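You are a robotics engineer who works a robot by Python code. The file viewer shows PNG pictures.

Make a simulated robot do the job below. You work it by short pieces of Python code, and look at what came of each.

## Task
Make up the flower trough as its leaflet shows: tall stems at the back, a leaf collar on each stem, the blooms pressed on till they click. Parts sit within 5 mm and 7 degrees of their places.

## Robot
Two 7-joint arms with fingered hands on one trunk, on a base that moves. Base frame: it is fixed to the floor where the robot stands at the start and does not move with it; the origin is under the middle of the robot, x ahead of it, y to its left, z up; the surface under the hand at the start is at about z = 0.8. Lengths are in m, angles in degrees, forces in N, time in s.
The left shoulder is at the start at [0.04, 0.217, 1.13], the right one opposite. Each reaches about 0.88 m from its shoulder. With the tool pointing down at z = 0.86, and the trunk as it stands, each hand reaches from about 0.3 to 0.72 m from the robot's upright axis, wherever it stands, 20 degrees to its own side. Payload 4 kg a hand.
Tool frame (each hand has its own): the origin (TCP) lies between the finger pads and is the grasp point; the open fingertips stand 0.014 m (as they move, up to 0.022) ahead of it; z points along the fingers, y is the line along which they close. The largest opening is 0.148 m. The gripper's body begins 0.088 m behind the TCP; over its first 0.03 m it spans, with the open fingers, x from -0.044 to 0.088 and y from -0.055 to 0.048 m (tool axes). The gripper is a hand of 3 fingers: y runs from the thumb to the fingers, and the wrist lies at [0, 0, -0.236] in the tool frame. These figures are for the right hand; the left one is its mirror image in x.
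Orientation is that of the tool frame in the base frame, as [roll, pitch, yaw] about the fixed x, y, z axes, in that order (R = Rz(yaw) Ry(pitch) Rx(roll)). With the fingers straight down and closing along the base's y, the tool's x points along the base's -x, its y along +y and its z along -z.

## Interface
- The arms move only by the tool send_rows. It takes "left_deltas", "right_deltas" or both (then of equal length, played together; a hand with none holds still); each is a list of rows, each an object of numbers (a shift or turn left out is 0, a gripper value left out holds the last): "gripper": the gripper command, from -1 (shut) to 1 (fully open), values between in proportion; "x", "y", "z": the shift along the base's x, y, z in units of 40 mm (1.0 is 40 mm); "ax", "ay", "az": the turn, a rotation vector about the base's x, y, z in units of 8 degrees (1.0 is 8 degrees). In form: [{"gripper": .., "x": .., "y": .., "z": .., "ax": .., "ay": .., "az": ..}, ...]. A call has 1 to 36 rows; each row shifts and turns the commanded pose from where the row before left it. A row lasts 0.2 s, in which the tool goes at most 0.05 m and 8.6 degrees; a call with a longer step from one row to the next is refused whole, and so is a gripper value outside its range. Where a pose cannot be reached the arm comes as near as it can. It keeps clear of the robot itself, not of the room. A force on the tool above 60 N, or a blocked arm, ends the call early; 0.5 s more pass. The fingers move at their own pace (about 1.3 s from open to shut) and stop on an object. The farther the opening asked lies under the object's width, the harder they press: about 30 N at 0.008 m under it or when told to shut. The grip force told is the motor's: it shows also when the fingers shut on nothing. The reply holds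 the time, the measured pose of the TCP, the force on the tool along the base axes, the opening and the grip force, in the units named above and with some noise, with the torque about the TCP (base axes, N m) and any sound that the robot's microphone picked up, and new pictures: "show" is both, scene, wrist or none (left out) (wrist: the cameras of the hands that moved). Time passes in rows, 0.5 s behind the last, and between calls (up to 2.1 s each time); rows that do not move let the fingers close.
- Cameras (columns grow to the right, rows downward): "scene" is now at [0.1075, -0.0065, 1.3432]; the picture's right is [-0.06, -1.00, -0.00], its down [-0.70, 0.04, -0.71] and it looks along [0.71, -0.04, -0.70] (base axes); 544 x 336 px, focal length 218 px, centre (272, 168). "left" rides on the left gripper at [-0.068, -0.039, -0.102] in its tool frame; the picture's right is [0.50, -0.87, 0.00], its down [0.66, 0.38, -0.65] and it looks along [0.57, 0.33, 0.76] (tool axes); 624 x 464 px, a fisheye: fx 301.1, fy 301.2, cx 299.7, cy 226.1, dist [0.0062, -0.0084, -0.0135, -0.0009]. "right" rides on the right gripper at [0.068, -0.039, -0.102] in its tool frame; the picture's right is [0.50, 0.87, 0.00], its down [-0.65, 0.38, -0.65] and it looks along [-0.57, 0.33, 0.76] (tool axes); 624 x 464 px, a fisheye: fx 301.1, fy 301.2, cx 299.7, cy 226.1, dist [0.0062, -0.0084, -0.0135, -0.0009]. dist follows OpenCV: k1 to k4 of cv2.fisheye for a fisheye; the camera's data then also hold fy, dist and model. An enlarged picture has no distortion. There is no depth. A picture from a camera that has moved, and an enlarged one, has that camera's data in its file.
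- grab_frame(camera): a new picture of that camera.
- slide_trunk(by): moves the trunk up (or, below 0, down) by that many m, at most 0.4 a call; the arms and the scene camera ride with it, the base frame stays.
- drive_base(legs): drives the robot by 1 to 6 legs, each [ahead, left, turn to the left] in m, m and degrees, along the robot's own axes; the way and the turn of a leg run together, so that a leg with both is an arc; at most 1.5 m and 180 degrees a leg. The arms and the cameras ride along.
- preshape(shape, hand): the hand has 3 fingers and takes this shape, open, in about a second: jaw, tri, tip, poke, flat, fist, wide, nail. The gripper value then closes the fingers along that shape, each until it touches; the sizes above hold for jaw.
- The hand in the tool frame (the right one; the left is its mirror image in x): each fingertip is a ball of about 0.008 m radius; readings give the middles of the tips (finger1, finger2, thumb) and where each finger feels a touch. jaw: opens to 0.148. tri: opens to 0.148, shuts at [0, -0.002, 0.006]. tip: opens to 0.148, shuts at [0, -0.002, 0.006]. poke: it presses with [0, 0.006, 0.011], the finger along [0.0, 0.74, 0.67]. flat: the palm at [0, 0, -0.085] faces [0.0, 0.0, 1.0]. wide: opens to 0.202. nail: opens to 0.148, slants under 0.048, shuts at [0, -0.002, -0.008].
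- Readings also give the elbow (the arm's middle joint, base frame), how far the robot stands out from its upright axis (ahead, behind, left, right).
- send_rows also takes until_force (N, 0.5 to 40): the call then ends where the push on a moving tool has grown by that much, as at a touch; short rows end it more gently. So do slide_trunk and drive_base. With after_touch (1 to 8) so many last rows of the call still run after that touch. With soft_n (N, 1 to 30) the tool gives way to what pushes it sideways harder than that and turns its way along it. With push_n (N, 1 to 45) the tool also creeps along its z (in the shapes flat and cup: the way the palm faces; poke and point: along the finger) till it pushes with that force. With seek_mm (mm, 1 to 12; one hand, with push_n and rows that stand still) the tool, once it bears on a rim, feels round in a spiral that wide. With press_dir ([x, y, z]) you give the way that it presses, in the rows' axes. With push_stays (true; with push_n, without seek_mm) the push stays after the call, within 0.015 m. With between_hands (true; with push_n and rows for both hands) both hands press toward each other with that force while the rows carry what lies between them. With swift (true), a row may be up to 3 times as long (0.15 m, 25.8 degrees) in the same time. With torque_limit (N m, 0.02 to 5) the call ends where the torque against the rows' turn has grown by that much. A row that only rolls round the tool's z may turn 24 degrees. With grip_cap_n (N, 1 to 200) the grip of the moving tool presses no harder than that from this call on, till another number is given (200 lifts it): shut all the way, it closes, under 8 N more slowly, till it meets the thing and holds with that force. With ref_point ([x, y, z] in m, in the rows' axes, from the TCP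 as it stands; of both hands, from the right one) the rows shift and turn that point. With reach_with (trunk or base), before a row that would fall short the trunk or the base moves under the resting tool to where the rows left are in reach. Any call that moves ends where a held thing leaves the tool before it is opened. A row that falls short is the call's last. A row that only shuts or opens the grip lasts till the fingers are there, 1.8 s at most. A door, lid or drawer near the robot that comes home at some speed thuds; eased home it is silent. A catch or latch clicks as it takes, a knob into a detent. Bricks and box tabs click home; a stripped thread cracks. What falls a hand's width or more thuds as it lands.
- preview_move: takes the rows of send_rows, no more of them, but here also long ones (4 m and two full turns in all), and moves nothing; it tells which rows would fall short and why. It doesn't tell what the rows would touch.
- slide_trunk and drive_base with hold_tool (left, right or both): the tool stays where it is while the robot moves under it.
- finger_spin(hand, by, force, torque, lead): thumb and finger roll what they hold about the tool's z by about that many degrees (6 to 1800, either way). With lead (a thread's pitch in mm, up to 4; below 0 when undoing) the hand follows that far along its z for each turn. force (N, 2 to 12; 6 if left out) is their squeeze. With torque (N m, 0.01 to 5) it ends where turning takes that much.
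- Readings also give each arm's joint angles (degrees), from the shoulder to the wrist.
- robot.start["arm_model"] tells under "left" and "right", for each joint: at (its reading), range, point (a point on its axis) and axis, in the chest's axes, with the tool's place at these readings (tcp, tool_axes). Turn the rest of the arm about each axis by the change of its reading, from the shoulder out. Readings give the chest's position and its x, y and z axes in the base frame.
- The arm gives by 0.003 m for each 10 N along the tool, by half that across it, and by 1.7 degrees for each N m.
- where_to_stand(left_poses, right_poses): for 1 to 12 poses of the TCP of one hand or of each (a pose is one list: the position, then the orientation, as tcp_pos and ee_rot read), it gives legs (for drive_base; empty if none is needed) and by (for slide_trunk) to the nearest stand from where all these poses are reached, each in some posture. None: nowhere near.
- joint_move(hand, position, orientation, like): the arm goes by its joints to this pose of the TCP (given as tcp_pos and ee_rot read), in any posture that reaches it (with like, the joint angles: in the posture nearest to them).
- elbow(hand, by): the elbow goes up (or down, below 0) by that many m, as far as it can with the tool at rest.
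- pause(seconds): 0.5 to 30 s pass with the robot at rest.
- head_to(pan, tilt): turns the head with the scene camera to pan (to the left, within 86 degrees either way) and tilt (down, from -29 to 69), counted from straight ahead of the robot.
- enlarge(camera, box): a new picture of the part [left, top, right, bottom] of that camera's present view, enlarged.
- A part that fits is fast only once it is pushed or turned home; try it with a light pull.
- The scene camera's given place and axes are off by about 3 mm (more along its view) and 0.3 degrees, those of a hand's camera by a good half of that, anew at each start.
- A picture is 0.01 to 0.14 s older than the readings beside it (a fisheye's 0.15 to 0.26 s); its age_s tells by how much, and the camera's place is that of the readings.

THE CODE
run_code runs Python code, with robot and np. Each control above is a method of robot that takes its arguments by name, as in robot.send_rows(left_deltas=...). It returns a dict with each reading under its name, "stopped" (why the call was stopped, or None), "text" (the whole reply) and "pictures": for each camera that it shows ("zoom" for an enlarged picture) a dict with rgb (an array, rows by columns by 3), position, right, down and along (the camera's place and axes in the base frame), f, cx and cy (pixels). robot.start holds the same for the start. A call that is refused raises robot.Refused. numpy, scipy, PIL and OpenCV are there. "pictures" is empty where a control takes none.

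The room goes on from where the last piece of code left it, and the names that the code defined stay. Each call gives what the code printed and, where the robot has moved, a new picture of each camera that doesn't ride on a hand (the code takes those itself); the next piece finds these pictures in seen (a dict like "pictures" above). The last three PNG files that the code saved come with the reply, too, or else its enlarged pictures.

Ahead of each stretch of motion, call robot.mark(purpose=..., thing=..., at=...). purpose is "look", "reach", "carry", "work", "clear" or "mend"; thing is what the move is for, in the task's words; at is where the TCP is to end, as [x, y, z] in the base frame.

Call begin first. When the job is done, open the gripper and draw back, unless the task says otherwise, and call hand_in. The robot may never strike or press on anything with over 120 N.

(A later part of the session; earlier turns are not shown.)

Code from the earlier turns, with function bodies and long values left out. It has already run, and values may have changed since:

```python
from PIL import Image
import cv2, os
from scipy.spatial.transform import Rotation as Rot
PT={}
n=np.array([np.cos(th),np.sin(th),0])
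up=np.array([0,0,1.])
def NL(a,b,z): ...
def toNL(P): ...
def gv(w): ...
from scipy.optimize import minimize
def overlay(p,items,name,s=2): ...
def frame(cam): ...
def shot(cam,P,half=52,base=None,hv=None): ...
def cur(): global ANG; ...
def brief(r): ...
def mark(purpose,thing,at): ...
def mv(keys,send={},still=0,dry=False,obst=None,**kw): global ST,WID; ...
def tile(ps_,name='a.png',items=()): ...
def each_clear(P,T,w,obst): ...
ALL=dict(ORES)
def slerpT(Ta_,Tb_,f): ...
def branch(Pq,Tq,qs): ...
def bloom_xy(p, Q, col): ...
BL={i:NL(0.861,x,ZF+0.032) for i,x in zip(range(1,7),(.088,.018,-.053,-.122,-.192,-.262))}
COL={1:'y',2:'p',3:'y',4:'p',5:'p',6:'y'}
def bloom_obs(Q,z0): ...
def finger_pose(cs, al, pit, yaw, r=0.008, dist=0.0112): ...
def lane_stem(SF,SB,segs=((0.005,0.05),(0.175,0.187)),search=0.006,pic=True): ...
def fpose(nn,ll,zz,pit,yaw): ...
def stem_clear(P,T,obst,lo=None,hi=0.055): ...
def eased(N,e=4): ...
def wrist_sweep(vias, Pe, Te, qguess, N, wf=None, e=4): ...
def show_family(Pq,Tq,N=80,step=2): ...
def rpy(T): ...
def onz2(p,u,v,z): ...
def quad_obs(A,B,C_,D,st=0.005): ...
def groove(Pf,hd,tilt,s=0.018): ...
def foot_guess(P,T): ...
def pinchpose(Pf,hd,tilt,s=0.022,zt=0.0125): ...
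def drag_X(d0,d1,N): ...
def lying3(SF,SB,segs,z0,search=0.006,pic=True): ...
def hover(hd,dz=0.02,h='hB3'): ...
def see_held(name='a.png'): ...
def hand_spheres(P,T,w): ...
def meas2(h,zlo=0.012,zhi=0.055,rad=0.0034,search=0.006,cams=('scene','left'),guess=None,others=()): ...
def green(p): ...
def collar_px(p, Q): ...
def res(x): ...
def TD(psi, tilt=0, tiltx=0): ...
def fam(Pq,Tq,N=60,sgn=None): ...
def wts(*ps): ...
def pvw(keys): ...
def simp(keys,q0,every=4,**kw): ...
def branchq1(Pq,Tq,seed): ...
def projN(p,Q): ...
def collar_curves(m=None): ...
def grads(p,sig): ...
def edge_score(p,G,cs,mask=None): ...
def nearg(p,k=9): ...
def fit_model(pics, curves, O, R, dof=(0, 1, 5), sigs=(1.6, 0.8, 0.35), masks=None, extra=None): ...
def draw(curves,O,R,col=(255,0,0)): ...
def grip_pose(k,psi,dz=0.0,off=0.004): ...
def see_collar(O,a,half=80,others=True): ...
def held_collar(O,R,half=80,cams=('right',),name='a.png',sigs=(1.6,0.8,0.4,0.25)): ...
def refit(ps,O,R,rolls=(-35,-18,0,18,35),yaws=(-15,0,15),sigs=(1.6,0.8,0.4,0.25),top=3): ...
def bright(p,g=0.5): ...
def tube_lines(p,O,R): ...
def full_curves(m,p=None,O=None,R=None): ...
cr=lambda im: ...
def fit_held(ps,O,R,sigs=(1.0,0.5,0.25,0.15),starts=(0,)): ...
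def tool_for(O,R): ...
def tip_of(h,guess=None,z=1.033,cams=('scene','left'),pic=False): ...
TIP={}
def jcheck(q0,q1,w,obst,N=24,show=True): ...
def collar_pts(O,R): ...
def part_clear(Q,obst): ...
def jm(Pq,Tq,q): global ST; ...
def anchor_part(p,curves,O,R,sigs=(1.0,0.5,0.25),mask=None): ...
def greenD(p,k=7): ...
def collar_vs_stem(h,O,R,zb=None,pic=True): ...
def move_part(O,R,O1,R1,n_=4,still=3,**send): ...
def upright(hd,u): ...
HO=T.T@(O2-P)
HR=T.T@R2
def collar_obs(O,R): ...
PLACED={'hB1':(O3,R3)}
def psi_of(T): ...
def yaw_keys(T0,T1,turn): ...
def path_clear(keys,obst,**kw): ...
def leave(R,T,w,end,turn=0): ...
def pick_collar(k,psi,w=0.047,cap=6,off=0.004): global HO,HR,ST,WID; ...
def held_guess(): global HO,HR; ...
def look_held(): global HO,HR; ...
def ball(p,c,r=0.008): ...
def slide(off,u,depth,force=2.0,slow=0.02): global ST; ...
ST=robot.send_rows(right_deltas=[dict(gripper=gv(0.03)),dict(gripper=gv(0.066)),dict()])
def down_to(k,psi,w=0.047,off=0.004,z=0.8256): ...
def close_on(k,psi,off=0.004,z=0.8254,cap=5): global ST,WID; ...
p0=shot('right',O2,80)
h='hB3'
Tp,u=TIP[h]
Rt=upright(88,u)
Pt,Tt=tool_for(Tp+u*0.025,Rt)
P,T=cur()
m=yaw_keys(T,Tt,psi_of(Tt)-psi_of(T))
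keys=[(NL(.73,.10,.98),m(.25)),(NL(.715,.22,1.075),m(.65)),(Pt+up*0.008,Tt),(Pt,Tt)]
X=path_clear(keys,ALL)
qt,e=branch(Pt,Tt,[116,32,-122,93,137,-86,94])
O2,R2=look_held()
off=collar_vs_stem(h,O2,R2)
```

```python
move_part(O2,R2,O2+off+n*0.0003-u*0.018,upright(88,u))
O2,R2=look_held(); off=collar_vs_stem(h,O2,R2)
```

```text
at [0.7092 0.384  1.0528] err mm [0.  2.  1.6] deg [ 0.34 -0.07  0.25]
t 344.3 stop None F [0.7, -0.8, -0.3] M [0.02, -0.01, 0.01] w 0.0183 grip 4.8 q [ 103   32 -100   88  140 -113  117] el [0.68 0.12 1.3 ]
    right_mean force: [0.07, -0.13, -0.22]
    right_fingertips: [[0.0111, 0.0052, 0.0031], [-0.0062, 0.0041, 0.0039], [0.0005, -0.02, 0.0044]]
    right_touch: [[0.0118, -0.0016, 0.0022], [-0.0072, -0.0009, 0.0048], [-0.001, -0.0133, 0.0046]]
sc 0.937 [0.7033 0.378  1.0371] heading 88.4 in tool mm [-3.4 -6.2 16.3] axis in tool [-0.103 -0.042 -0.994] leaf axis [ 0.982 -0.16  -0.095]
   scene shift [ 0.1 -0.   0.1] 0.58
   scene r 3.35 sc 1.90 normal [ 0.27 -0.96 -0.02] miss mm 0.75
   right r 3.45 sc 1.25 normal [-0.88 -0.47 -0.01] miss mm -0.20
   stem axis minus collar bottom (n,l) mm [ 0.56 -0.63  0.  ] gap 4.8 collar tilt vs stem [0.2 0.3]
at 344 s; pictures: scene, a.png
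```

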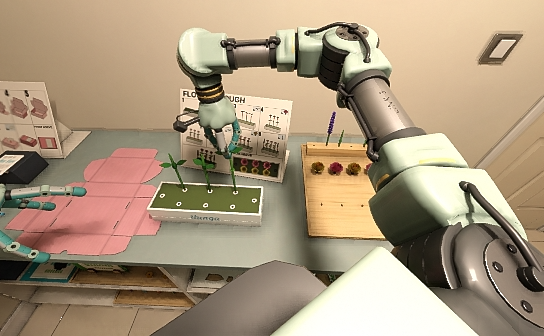

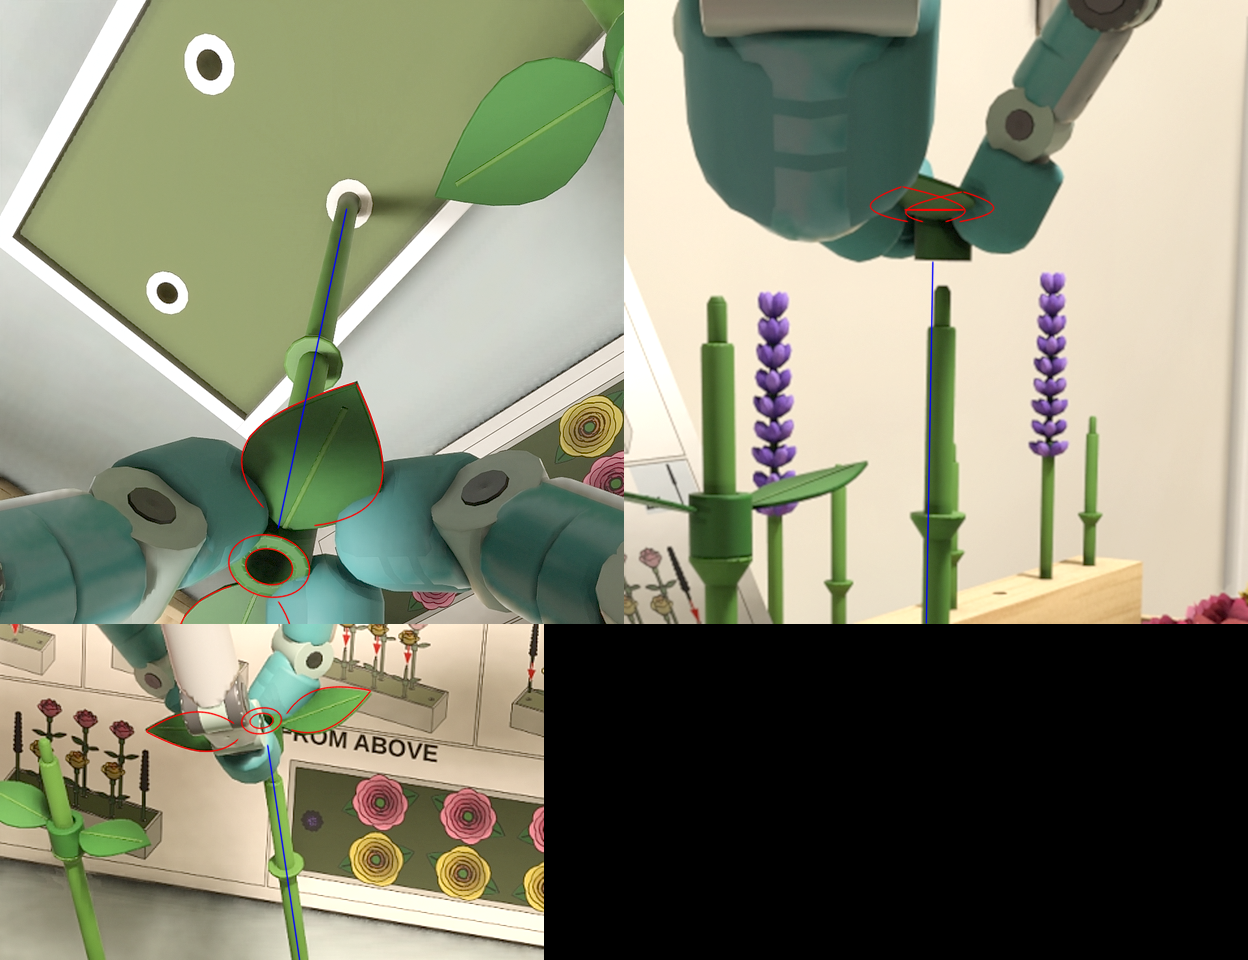

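```python
slide(off*0.7,u,0.063,force=1.8)
O2,R2=look_held()
tile([bright(shot('right',O2,90),0.6),shot('left',O2,44)],items=draw(collar_curves(),O2,R2))
```

```text
moved mm [  1.07   0.82 -60.93] z 0.9918
t 348.6 stop stopped in row 18 (right hand): the force on the tool changed by as much as was asked; the commanded pose now lies on the row's line, as far along as the tool got F [-0.2, -0.1, 1.4] M [-0.01, 0.04, 0.0] w 0.0183 grip 4.5 q [  96   32 -100   88  131 -107  115] el [0.69 0.13 1.26]
    right_fingertips: [[0.0111, 0.0052, 0.0031], [-0.0062, 0.0041, 0.0039], [0.0005, -0.02, 0.0044]]
    right_touch: [[0.0122, -0.0015, 0.0032], [-0.0066, -0.0009, 0.0052], [-0.0015, -0.0131, 0.0049]]
    stopped in row 18 (right hand): the force on the tool changed by as much as was asked; the commanded pose now lies on the row's line, as far along as the tool got
sc 0.751 [0.7045 0.3787 0.9768] heading 88.1 in tool mm [-3.6 -6.1 15.6] axis in tool [-0.076 -0.039 -0.996] leaf axis [ 0.986 -0.153 -0.069]
at 349 s; pictures: scene, a.png
```

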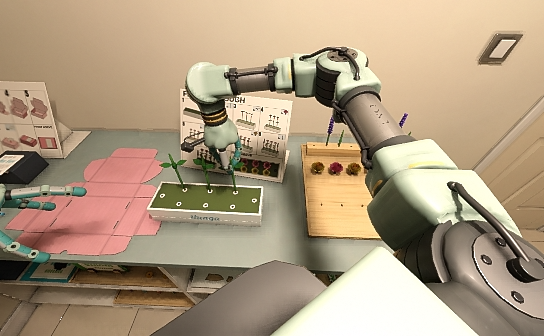

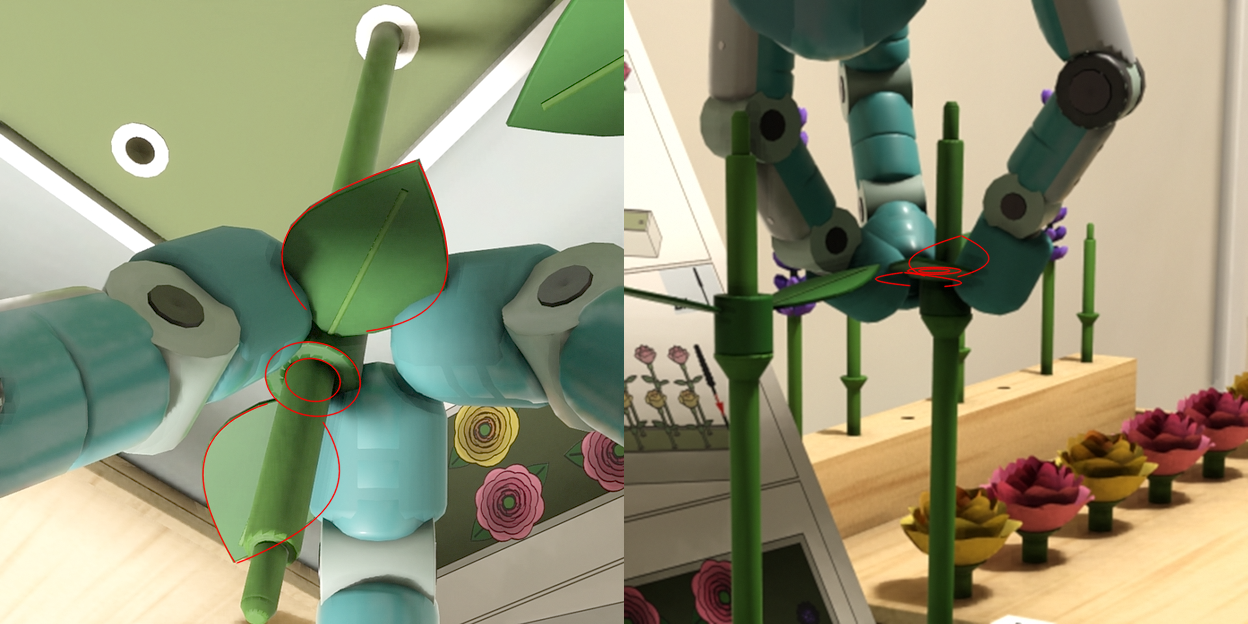

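```python
P,T=cur(); mark('clear','leaf collar',P+up*0.09)
ST=robot.send_rows(right_deltas=[dict(gripper=gv(0.036)),dict(gripper=gv(0.058)),dict()]); WID=0.058; brief(ST)
p0=shot('right',O2,100); O3,R3=fit_held([p0],O2,R2,starts=(0,-0.003,0.003))
ALL['cB3']=collar_obs(O3,R3); PLACED['hB3']=(O3,R3)
Sf=frame('scene')
tile([bright(p0,0.6),shot('left',BL['b2'] if 'b2' in BL else BL[2],14),shot('scene',BL['b2'] if 'b2' in BL else BL[2],20)],items=draw(collar_curves(),O3,R3)); print(BL,COL)
```

```text
t 350.6 stop None F [-0.2, -0.1, -0.6] M [0.02, 0.0, 0.01] w 0.0579 grip 0.0 q [  96   32 -100   88  131 -107  115] el [0.69 0.13 1.26]
    right_mean force: [-0.06, 0.09, 0.31]
    right_fingertips: [[0.0323, 0.018, 0.0054], [-0.0316, 0.0175, 0.0064], [-0.0002, -0.0368, 0.0059]]
sc 1.082 [0.7033 0.3783 0.9788] heading 86.9 in tool mm [-3.2 -8.1 14.7] axis in tool [-0.113 -0.059 -0.992] leaf axis [ 0.986 -0.133 -0.104]
{1: array([ 0.8351, -0.2252,  0.8445]), 2: array([ 0.8101, -0.2905,  0.8445]), 3: array([ 0.7848, -0.358 ,  0.8445]), 4: array([ 0.7601, -0.4225,  0.8445]), 5: array([ 0.735 , -0.4878,  0.8445]), 6: array([ 0.7099, -0.5532,  0.8445])} {1: 'y', 2: 'p', 3: 'y', 4: 'p', 5: 'p', 6: 'y'}
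at 351 s; pictures: scene, a.png
```

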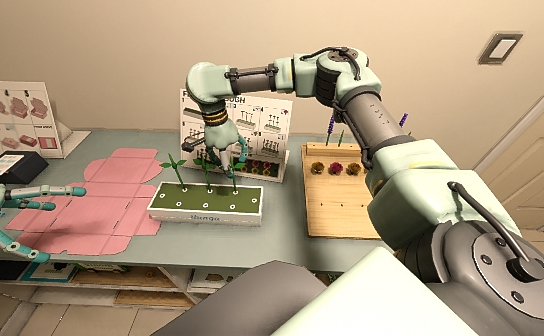

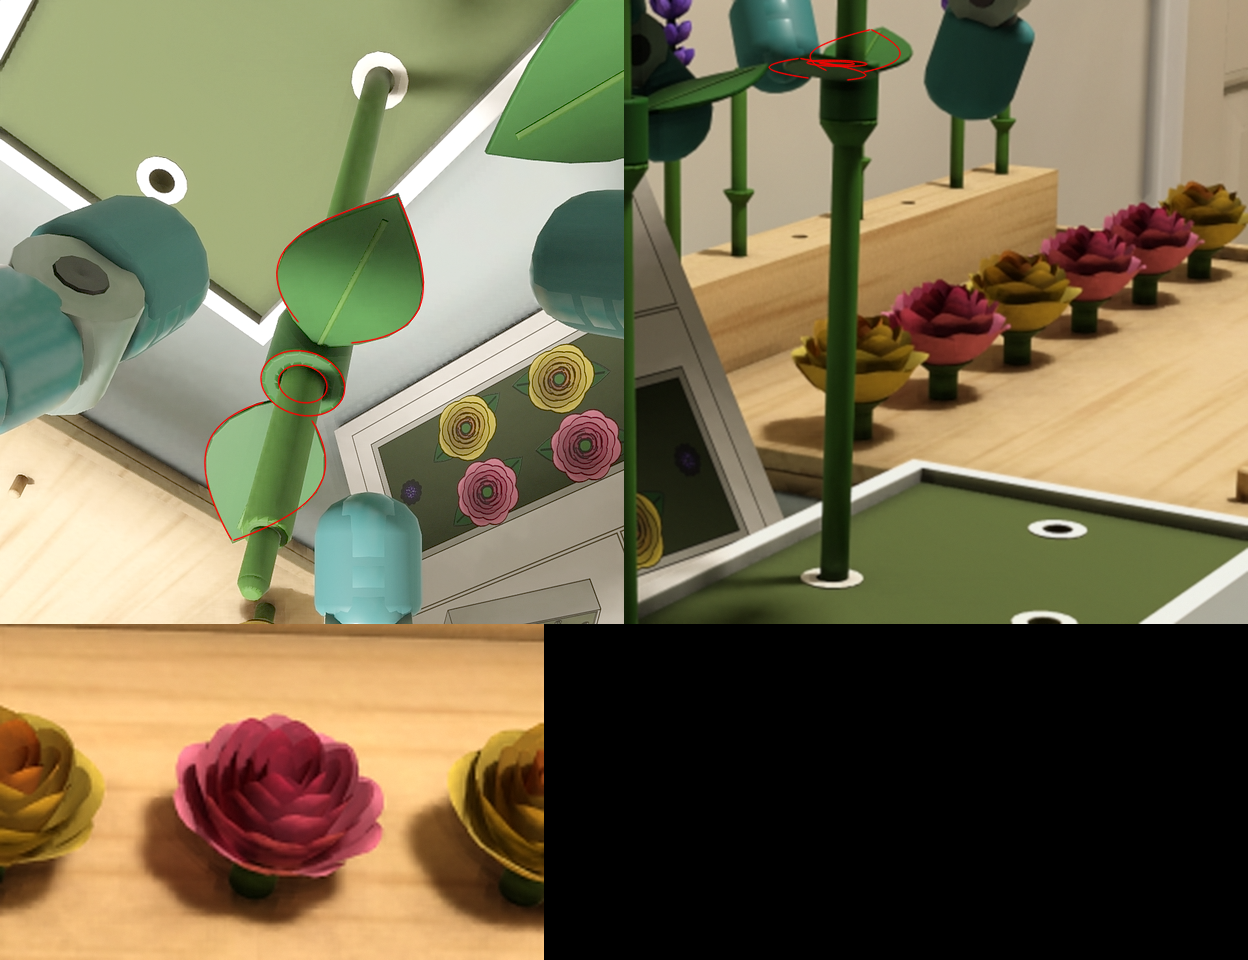

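```python
for i in (5,6): ALL['b%d'%i]=bloom_obs(BL[i],0.81)
P,T=cur(); Tb=TD(-21); Pb=np.r_[BL[2][:2],0.90]
s_=np.cross(up,R3[:,0]); s_*=np.sign(s_@T[:,1])
keys=[(P+s_*0.003+up*0.006,T,0.058),(P+s_*0.004+up*0.075,T,0.058),(NL(.73,.24,1.06),slerpT(T,Tb,.4),0.06),(NL(.83,.06,.97),Tb,0.062),(Pb+up*0.02,Tb,0.062),(Pb,Tb,0.062)]
X=path_clear(keys,ALL,blend=0.02,vmax=0.04); simp([(P,T,.058)]+keys,ST['right_joint angles'],blend=0.02,vmax=0.04)
print(each_clear(np.r_[BL[2][:2],0.846],Tb,0.060,{k:ALL[k] for k in ('b1','b2','b3','rack','s2','s3','floor')}))
```

```text
16 rows {'B2': (14.2, 0), 'b1': (37.5, 16), 'b2': (36.4, 16), 'B3': (12.4, 2), 'cB2': (8.0, 0), 'cB3': (5.5, 0)}
   0 [0.71 0.38 0.99] [  96   32 -100   87  131 -108  114] el [0.69 0.13 1.26]
   4 [0.72 0.34 1.07] [ 105   39 -101   92  140 -114  116] el [0.69 0.08 1.3 ]
   8 [0.75 0.2  1.04] [ 104   61 -101  103  134 -113  110] el [ 0.67 -0.05  1.27]
   12 [0.82 0.08 0.98] [  94   74  -97   92  124 -104   86] el [ 0.63 -0.13  1.23]
   16 [0.86 0.02 0.9 ] [ 82  74 -98  77 118 -89  65] el [ 0.63 -0.13  1.21]
   rates [4. 6. 1. 6. 5. 5. 8.] err 0.0001
{'b1': 2.3, 'b2': 2.9, 'b3': 4.2, 'rack': 57.2, 's2': 71.9, 's3': 77.3, 'floor': 21.1}
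at 351 s; pictures: none, as the robot has not moved
```

```python
mark('reach','pink bloom',np.r_[BL[2][:2],0.846]); mv(keys,blend=0.02,vmax=0.04,still=2)
Q=np.r_[BL[2][:2],.8435]; pr=shot('right',Q,70); pl=shot('left',Q,12); psn=shot('scene',Q-up*.01,16)
c,r_=bloom_xy(pr,Q,'p'); print(toNL(c),r_); c2,r2=bloom_xy(psn,Q,'p'); print(toNL(c2),r2)
th=np.linspace(0,2*np.pi,60)
def circle(c,r,R=np.eye(3)): return c+np.c_[r*np.cos(th),r*np.sin(th),0*th]@R.T
tile([pr,pl,psn],items=[(circle(c,r_),(0,0,255)),(circle(np.r_[c[:2],.81],.006),(255,0,0))])
```

```text
rows 18 at [0.8608 0.019  0.9017] err mm [ 0.4 -0.1  1.7]
t 354.9 stop None F [-0.2, 0.1, 0.5] M [0.01, -0.01, -0.01] w 0.0612 grip 0.0 q [ 82  75 -96  78 117 -90  67] el [ 0.63 -0.13  1.21]
    right_mean force: [0.0, -0.06, 0.08]
    right_fingertips: [[0.0344, 0.0193, 0.006], [-0.0346, 0.0181, 0.0065], [0.0005, -0.0378, 0.0059]]
[0.8621 0.0206 0.8435] 0.027044812011718752
[0.8583 0.0246 0.8435] 0.03281590576171875
at 355 s; pictures: scene, a.png
```

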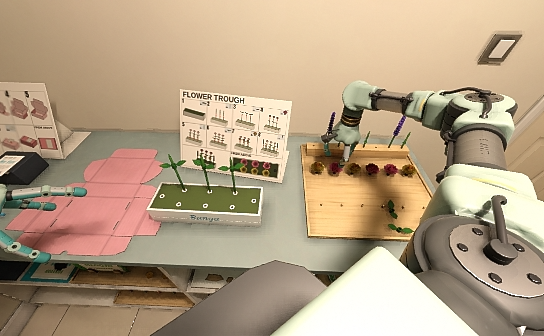

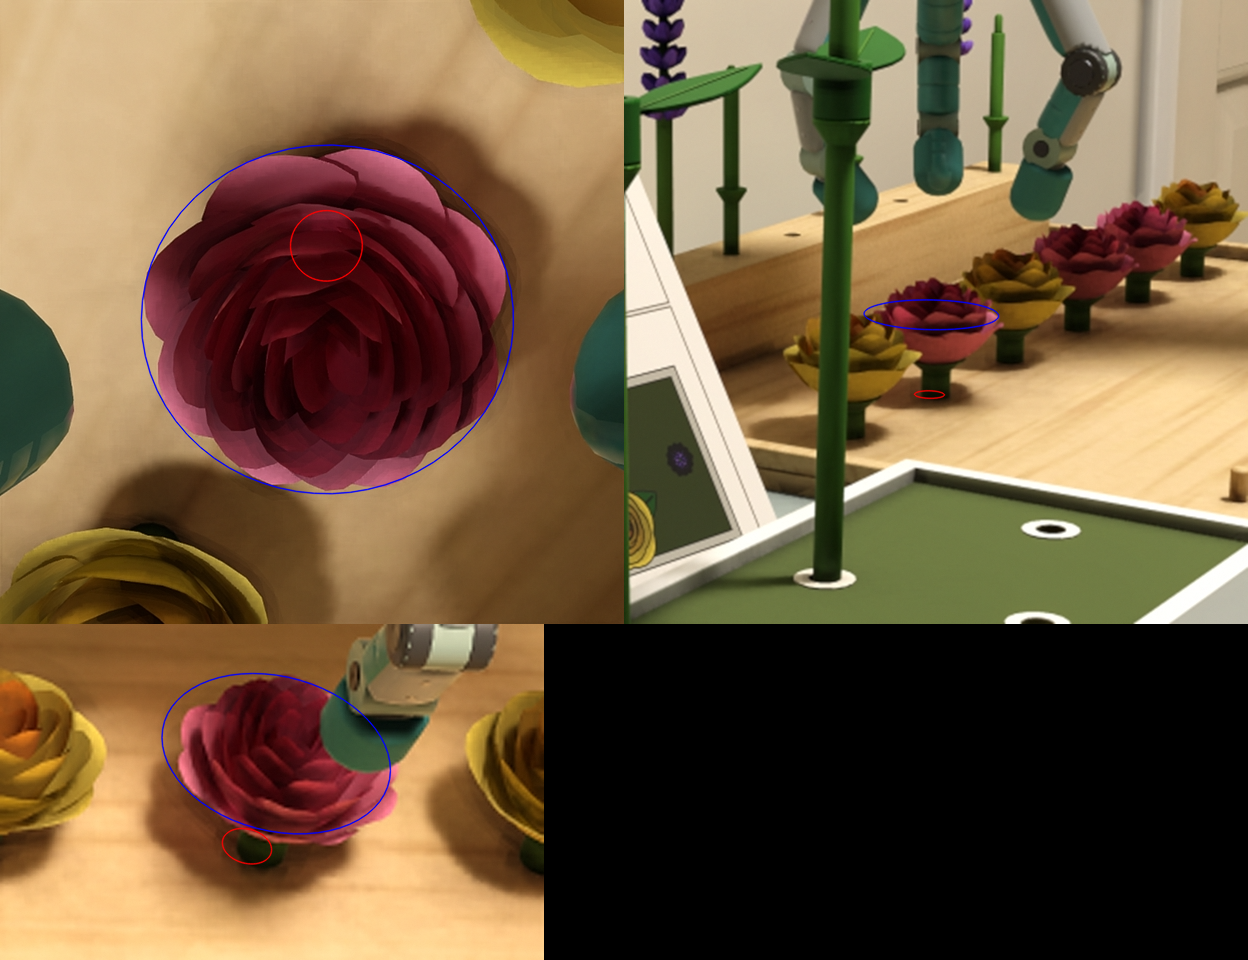

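```python
Q=np.r_[BL[2][:2],.8405]; c,r_=bloom_xy(pr,Q,'p'); print(toNL(c),r_)
Pg=np.r_[c[:2],0.8445]
mv([(Pg+up*0.03,Tb,0.058),(Pg,Tb,0.058)],vmax=0.012,ease=2,blend=0.01,still=2)
pr=shot('right',c,100); pl=shot('left',c,12); psn=shot('scene',c-up*.01,24)
c,r_=bloom_xy(pr,Q,'p'); P,T=cur(); print(toNL(c),r_,T.T@(c-P)*1e3)
tile([pr,pl,psn],items=[(circle(c,r_),(0,0,255))])
```

```text
[0.8628 0.0193 0.8405] 0.027554296875000002
rows 8 at [0.8608 0.0213 0.8443] err mm [-2.   1.9 -0.2]
t 356.5 stop None F [0.3, -0.6, -0.1] M [-0.01, 0.0, 0.02] w 0.0582 grip 0.1 q [ 74  72 -97  74 114 -80  61] el [ 0.64 -0.12  1.19]
    right_mean force: [0.07, -0.03, 0.08]
    right_fingertips: [[0.0324, 0.0178, 0.0061], [-0.0319, 0.0178, 0.0055], [0.0, -0.0376, 0.0063]]
[0.8624 0.018  0.8405] 0.02855055847167969 [-3.2499  1.571   3.8074]
at 357 s; pictures: scene, a.png
```

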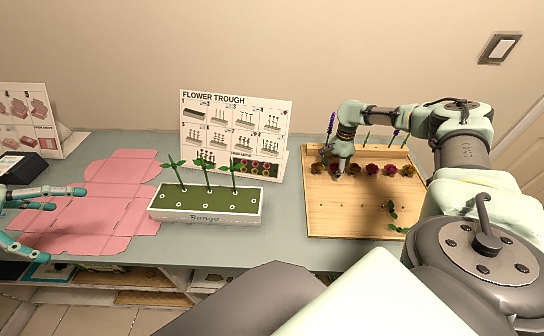

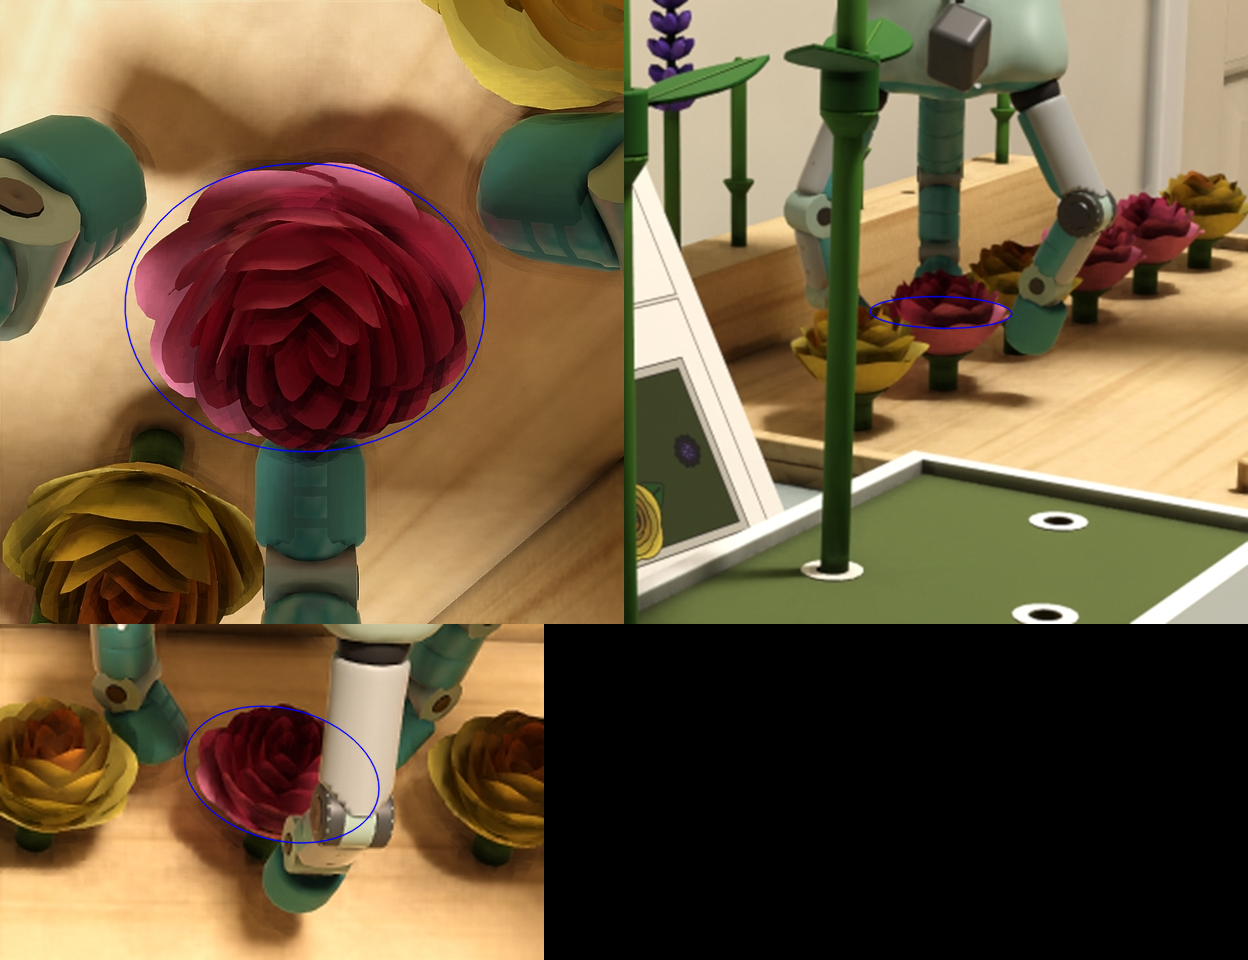

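```python
d=T@np.array([-0.0028,0.0016,0])
ST=robot.send_rows(right_deltas=[dict(x=float(d[0]/.04),y=float(d[1]/.04)),dict(gripper=-1.0),dict()],grip_cap_n=10); WID=0.; brief(ST); P,T=cur(); print(toNL(P))
pr=shot('right',c,100); pl=shot('left',c,12); psn=shot('scene',c-up*.01,24); tile([pr,pl,psn])
```

```text
t 357.8 stop None F [0.3, 0.1, 0.3] M [0.01, 0.0, 0.01] w 0.0484 grip 10.2 q [ 74  72 -97  73 114 -80  60] el [ 0.64 -0.12  1.19]
    right_mean force: [0.01, -0.06, 0.11]
    right_fingertips: [[0.0276, 0.0159, 0.0053], [-0.026, 0.0152, 0.0054], [0.0005, -0.031, 0.0051]]
    right_touch: [[0.0233, 0.012, 0.0052], [-0.0208, 0.0126, 0.0051], [-0.0005, -0.0261, 0.0054]]
[0.8642 0.0177 0.8414]
at 358 s; pictures: scene, a.png
```

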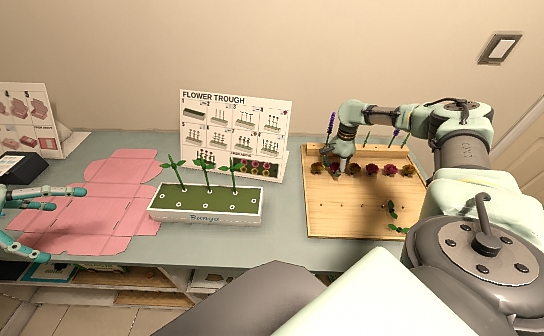

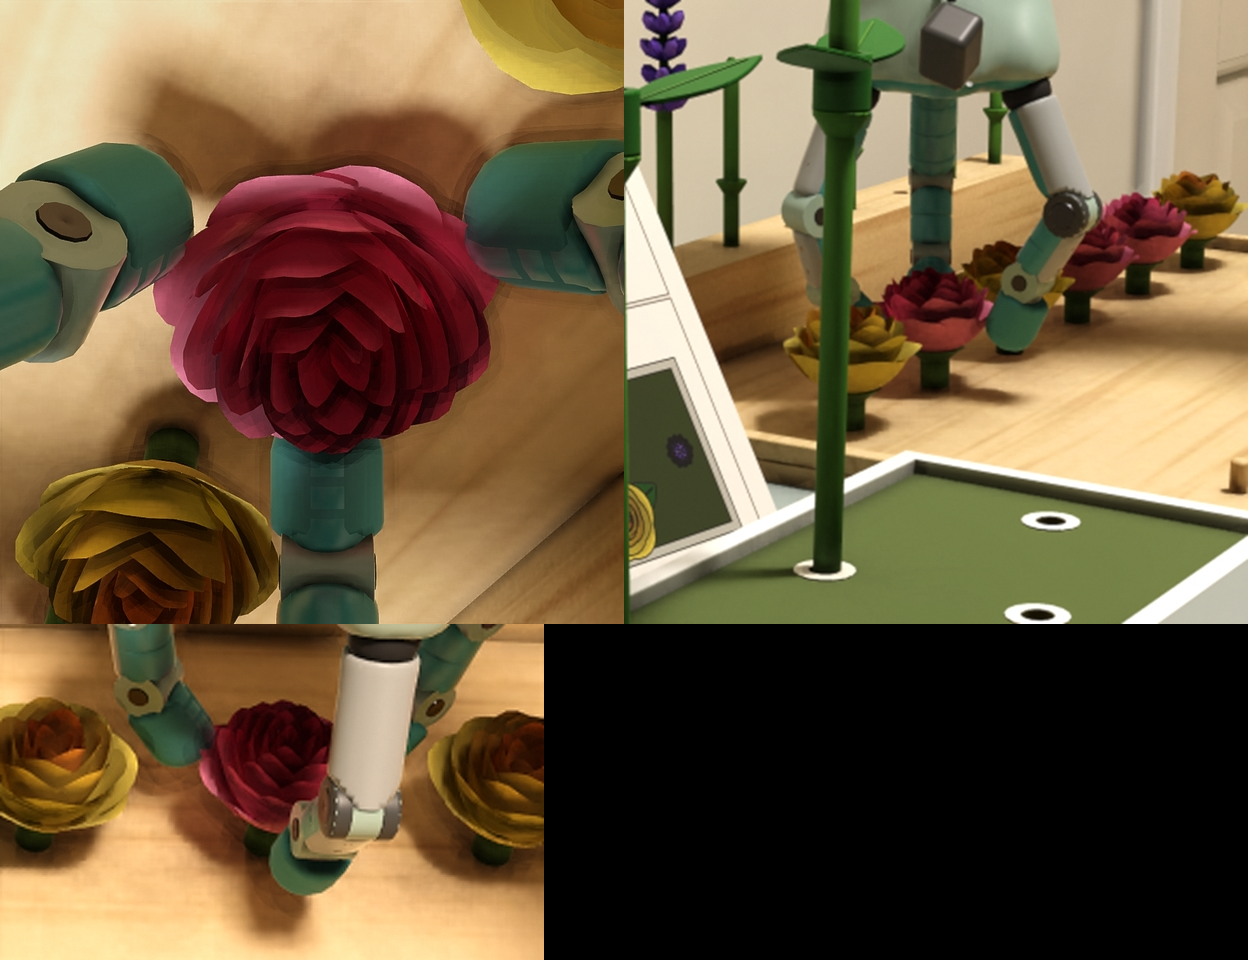

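```python
for h in ('hB1','hB2','hB3'): TIP[h]=tip_of(h,z=PT[h][2]+0.1645); ALL[h[1:]]=(np.array([PT[h]+(TIP[h][0]-PT[h])*s for s in np.linspace(0,1,50)]),0.0045)
P,T=cur(); HO=np.array([0.0006,0.0002,0.0330]); HR=np.diag([1.,-1,-1])
def bloom_pts(O,R):
    Q,_=bloom_obs(np.zeros(3),0.); return O+np.vstack([Q,[[0,0,0]]])@R.T
h='hB1'; Tp,u=TIP[h]; Rt=upright(40,u); Pt,Tt=tool_for(Tp+u*0.016,Rt); print(psi_of(Tt))
m=yaw_keys(T,Tt,psi_of(Tt)-psi_of(T)); OBS={k:v for k,v in ALL.items() if k!='b2'}
keys=[(P+up*0.03,T),(P+up*0.07,T),(NL(.78,.10,1.02),m(.25)),(NL(.72,.27,1.095),m(.6)),(NL(.70,.46,1.095),m(.9)),(Pt+up*0.006,Tt),(Pt,Tt)]
WID=0.048
X=path_clear(keys,OBS,blend=0.025); simp([(P,T,0.)]+[k+(0.,) for k in keys],ST['right_joint angles'],blend=0.025); print([part_clear(bloom_pts(x[0]+x[1]@HO,x[1]@HR),OBS) for x in X[1::2]])
```

```text
[('scene', 'r3.40', 'sc2.40', 'w1.00', [-0.0, -0.0]), ('left', 'r3.25', 'sc1.47', 'w1.00', [-0.0, -0.0])]
hB1 tip [0.7058 0.5497 1.0334] lean [-0.23 -0.41] shifts [array([0.1, 0. , 0.1]), array([ 0. , -0.1,  0.2])]
    [('scene', 'r3.40', 'sc2.12', 'w1.00', [-0.0, -0.0]), ('left', 'r3.25', 'sc1.60', 'w1.00', [0.0, 0.0])]
hB2 tip [0.7094 0.4597 1.0328] lean [ 0.61 -2.46] shifts [array([0., 0., 0.]), array([0.3, 0. , 0.1])]
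    [('scene', 'r3.35', 'sc2.20', 'w1.00', [-0.0, -0.0]), ('left', 'r3.30', 'sc1.15', 'w1.00', [-0.0, -0.0])]
hB3 tip [0.7019 0.3758 1.0323] lean [-0.91 -1.42] shifts [array([0., 0., 0.]), array([ 0.3, -0. ,  0.2])]
-50.0
23 rows {'B1': (39.7, 23), 'b1': (4.0, 0), 'b3': (4.1, 0), 'floor': (16.5, 0)}
   0 [0.86 0.02 0.84] [ 73  70 -97  71 114 -79  59] el [ 0.64 -0.11  1.18]
   4 [0.85 0.03 0.93] [ 85  75 -96  83 119 -96  75] el [ 0.63 -0.13  1.22]
   8 [0.78 0.11 1.02] [  98   75  -96  103  129 -112  109] el [ 0.63 -0.13  1.25]
   12 [0.74 0.22 1.07] [ 106   59  -98  105  137 -114  134] el [ 0.67 -0.05  1.29]
   16 [0.71 0.35 1.1 ] [ 108   40  -99   95  139 -111  147] el [0.68 0.07 1.32]
   20 [0.7  0.48 1.09] [ 105   19  -99   70  140 -110  149] el [0.66 0.21 1.32]
   23 [0.71 0.55 1.08] [ 102    6  -99   48  140 -112  144] el [0.62 0.28 1.3 ]
   rates [ 4.  6.  1. 10.  3.  6.  9.] err 0.0002
[(11, 'floor'), (48, 'b1'), (75, 'b1'), (124, 'b1'), (138, 'leaflet'), (139, 'cB3'), (103, 'cB3'), (58, 'B3'), (27, 'B3'), (27, 'B2'), (33, 'B1'), (12, 'B1')]
at 358 s; pictures: 1601_zoom.png, 1603_zoom.png, 1605_zoom.png
```

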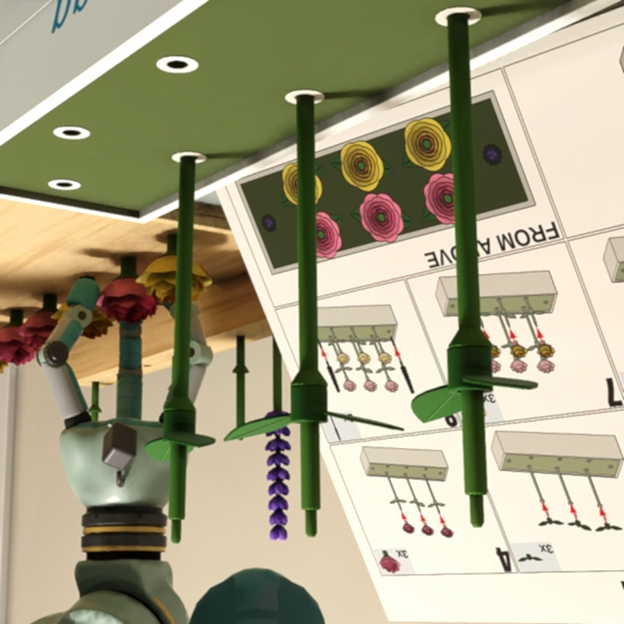

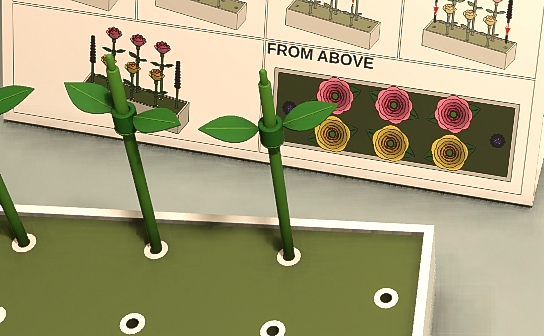

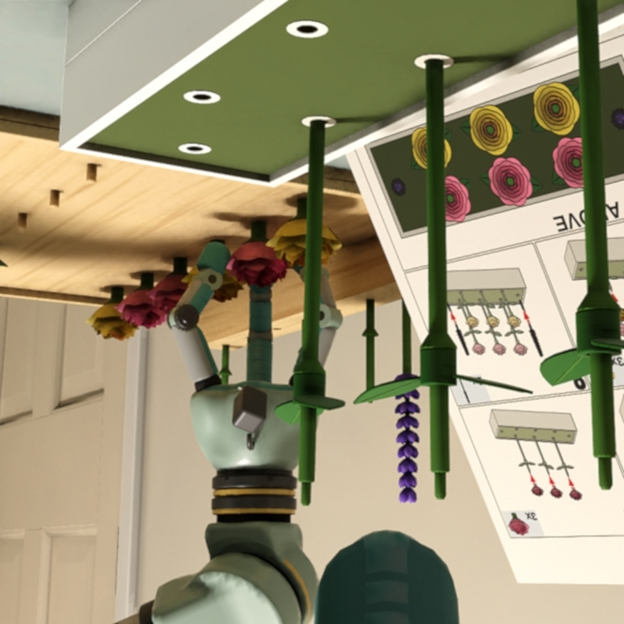

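```python
mark('carry','pink bloom',Pt-up*0.026)
mv(keys,blend=0.025,still=2); del ALL['b2']
P,T=cur(); O=P+T@HO; R=T@HR
pl=shot('left',O,36); psn=shot('scene',O,26); pr=shot('right',O+up*.03,100)
tile([pr,bright(pl,0.7),bright(psn,0.7)],items=[(circle(O,.006,R),(255,0,0)),([Tp],(0,0,255))])
```

```text
rows 25 at [0.7042 0.5496 1.0818] err mm [-1.1  0.8 -0.5]
t 363.8 stop None F [0.6, -0.7, 0.5] M [-0.04, 0.04, -0.02] w 0.0477 grip 9.8 q [ 104    7 -102   53  141 -108  144] el [0.62 0.27 1.31]
    right_mean force: [0.15, 0.09, -0.03]
    right_fingertips: [[0.027, 0.0151, 0.0052], [-0.0265, 0.0144, 0.0052], [0.0005, -0.031, 0.0051]]
    right_touch: [[0.0229, 0.0122, 0.0046], [-0.0196, 0.0131, 0.0056], [0.0013, -0.0259, 0.0036]]
at 364 s; pictures: scene, a.png
```

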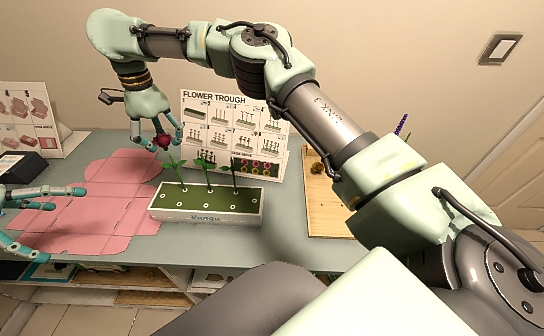

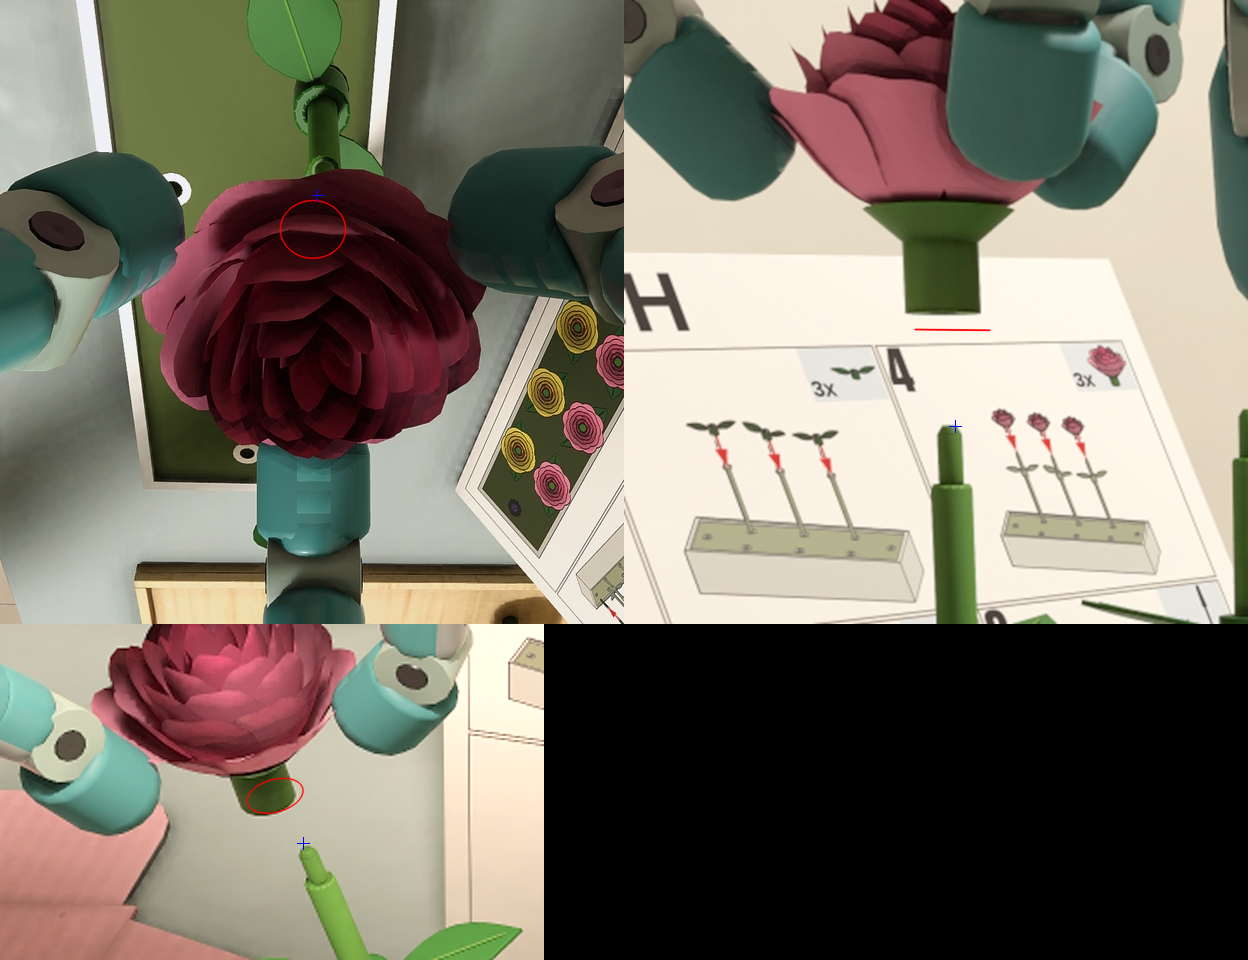

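```python
def lathe(p,O,R,prof,arcs=()):
    # outlines of a turned shape in its own frame, as the camera p sees them; prof: [(r0,z0,r1,z1)], arcs: [(r,z)] in mm
    v=R.T@(p['position']-O); a=np.arctan2(v[1],v[0]); el=np.arctan2(v[2],np.hypot(v[0],v[1])); cs=[]
    for r0,z0,r1,z1 in prof:
        k=np.tan(el)*(r1-r0)/(z1-z0)
        if abs(k)>0.85: continue
        t=np.linspace(0.08,0.92,max(8,int(abs(z1-z0)*1.5))); r=r0+t*(r1-r0)
        for s in (1,-1): b=a+s*np.arccos(k); cs.append(np.c_[r*np.cos(b),r*np.sin(b),z0+t*(z1-z0)]*1e-3)
    for r,z in arcs:
        b=a+np.linspace(-1.2,1.2,20); cs.append(np.c_[r*np.cos(b),r*np.sin(b),0*b+z]*1e-3)
    return cs
def sock(p,O,R): return lathe(p,O,R,[(6.1,0,6.1,11.8 if p['cam']=='left' else 8),(6.1,11.9,12.4,18.2)] if p['cam']=='left' else [(6.1,0,6.1,8)],[(6.1,0)])
def stemtop(p,O,R): return lathe(p,O,R,[(2.0,-9.3,2.0,-1.3),(3.4,-38,3.4,-10.2)],[(1.2,0)] if p['cam']=='left' else [])
def fit_turned(ps,fn,O,R,dof=(0,1,2),sigs=(1.5,0.7,0.3)):
    x=np.zeros(len(dof)); CS=[fn(p,O,R) for p in ps]; ms=[greenD(p,9) for p in ps]
    def pose_(x):
        v=np.zeros(6); v[list(dof)]=x; return O+R@v[:3]*1e-3,R@Rot.from_rotvec(v[3:],degrees=True).as_matrix()
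    for sg in sigs:
        Gs=[grads(p,max(1.0,sg*1e-3*p['f']/np.linalg.norm(O-p['position']))) for p in ps]
        def f(x):
            o,r=pose_(x); return -sum(edge_score(p,G,[o+c@r.T for c in cs],m) for p,G,cs,m in zip(ps,Gs,CS,ms))
        s=minimize(f,x,method='Nelder-Mead',options=dict(initial_simplex=np.vstack([x,x+np.diag([sg if d<3 else 2*sg for d in dof])]),xatol=0.02,fatol=1e-5,maxfev=600)); x=s.x
    return (*pose_(x),-s.fun/len(ps))
def bloom_vs_stem(h,tilt=True,hl=36,hs=26):
    global HO,HR
    P,T=cur(); O,R=P+T@HO,T@HR; Tp,u=TIP[h]; c=(O+Tp)/2-up*0.006; ps=[shot('left',c,hl),shot('scene',c,hs)]
    Tn,Rn,sc=fit_turned(ps,stemtop,Tp,upright(0,u)); O2,R2,sc2=fit_turned(ps,sock,O,R,sigs=(2.0,1.0,0.4))
    if tilt: O2,R2,sc2=fit_turned(ps,sock,O2,R2,dof=(0,1,2,3,4),sigs=(0.5,0.25))
    off=Tn+u*(O2[2]-Tn[2])/u[2]-O2
    print('tip',toNL(Tn),'sc %.2f'%sc,'socket',toNL(O2),'sc %.2f'%sc2,'in tool',(T.T@(O2-P)*1e3).round(1),'tilt vs stem (n,l)',np.degrees(toNL(R2[:,2]-u)[:2]).round(1),'\n   stem axis minus socket (n,l) mm',(toNL(off)*1e3).round(2),'gap',round((O2[2]-Tn[2])*1e3,1))
    ims=[overlay(bright(p,0.7),draw(sock(p,O2,R2),O2,R2)+draw(stemtop(p,Tn,Rn),Tn,Rn,(0,0,255)),None,1) for p in ps]
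    Image.fromarray(np.hstack([ims[0][::-1,::-1],cv2.resize(ims[1][:,104:440],(624,624),interpolation=cv2.INTER_CUBIC)])).save('a.png')
    return O2,R2,off,Tn
O2,R2,off,Tn=bloom_vs_stem('hB1')
```

```text
tip [0.7067 0.5502 1.0334] sc 1.59 socket [0.7048 0.5527 1.0507] sc 1.01 in tool [ 2.5 -0.9 31.1] tilt vs stem (n,l) [ 6.7 -7.2] 
   stem axis minus socket (n,l) mm [ 1.9  -2.67  0.  ] gap 17.3
at 364 s; pictures: a.png
```

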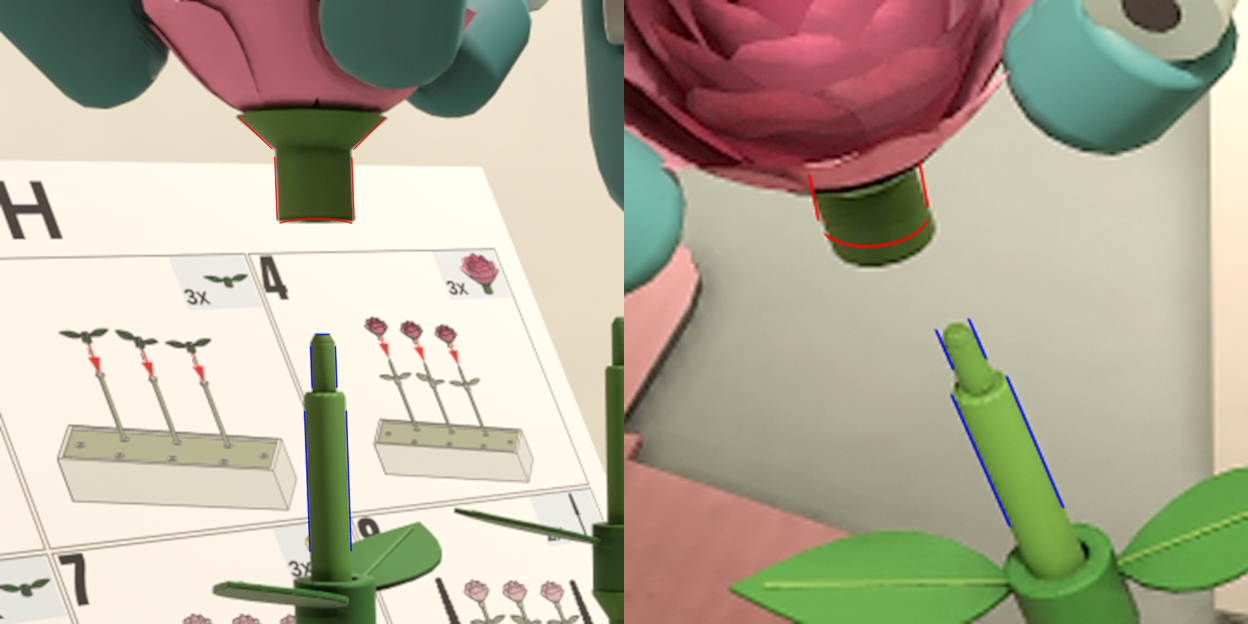

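```python
def stemtop(p,O,R):
    cs=lathe(p,O,R,[(2.0,-9.3,2.0,-1.3),(3.4,-30,3.4,-10.2)],[(3.3,-9.8)]+([(1.2,0)] if p['cam']=='left' else []))
    v=R.T@(p['position']-O); a=np.arctan2(v[1],v[0])
    if p['cam']!='left': b=a+np.pi+np.linspace(-1.2,1.2,14); cs.append(np.c_[1.3*np.cos(b),1.3*np.sin(b),0*b]*1e-3)
    return cs
def bloom_vs_stem(h,tilt=False,hl=36,hs=26):
    global HO,HR
    P,T=cur(); O,R=P+T@HO,T@HR; Tp,u=TIP[h]; c=(O+Tp)/2-up*0.004; ps=[shot('left',c,hl),shot('scene',c,hs)]; Rn=upright(0,u)
    Tn,_,sc=fit_turned(ps,stemtop,Tp,Rn,dof=(0,1))
    ps=[anchor_part(p,stemtop(p,Tn,Rn),Tn,Rn,mask=greenD(p,9)) for p in ps]; print('   shifts',[(p['shift']*1e3).round(1) for p in ps])
    O2,R2,sc2=fit_turned(ps,sock,O,R,sigs=(2.0,1.0,0.4,0.25))
    if tilt: O2,R2,sc2=fit_turned(ps,sock,O2,R2,dof=(0,1,2,3,4),sigs=(0.4,0.25))
    off=Tn+u*(O2[2]-Tn[2])/u[2]-O2
    print('tip',toNL(Tn),'sc %.2f'%sc,'socket',toNL(O2),'sc %.2f'%sc2,'in tool',(T.T@(O2-P)*1e3).round(1),'tilt vs stem (n,l)',np.degrees(toNL(R2[:,2]-u)[:2]).round(1),'\n   stem axis minus socket (n,l) mm',(toNL(off)*1e3).round(2),'gap',round((O2[2]-Tn[2])*1e3,1))
    ims=[overlay(bright(p,0.7),draw(sock(p,O2,R2),O2,R2)+draw(stemtop(p,Tn,Rn),Tn,Rn,(0,0,255)),None,1) for p in ps]
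    Image.fromarray(np.hstack([ims[0][::-1,::-1],cv2.resize(ims[1][:,104:440],(624,624),interpolation=cv2.INTER_CUBIC)])).save('a.png')
    return O2,R2,off,Tn
bloom_vs_stem('hB1',True); O2,R2,off,Tn=bloom_vs_stem('hB1')
```

```text
shifts [array([-0. ,  0. , -0.1]), array([1.4, 0.3, 1.8])]
tip [0.7067 0.5502 1.0334] sc 1.38 socket [0.7048 0.5529 1.0507] sc 1.35 in tool [ 2.7 -1.  31.2] tilt vs stem (n,l) [ 5.1 -6.4] 
   stem axis minus socket (n,l) mm [ 1.94 -2.86  0.  ] gap 17.4
   shifts [array([-0. ,  0. , -0.1]), array([1.3, 0.3, 1.8])]
tip [0.7067 0.5502 1.0334] sc 1.38 socket [0.7049 0.5523 1.0512] sc 1.24 in tool [ 2.2 -0.7 30.7] tilt vs stem (n,l) [-0.3 -0.3] 
   stem axis minus socket (n,l) mm [ 1.83 -2.28  0.  ] gap 17.8
at 364 s; pictures: a.png
```

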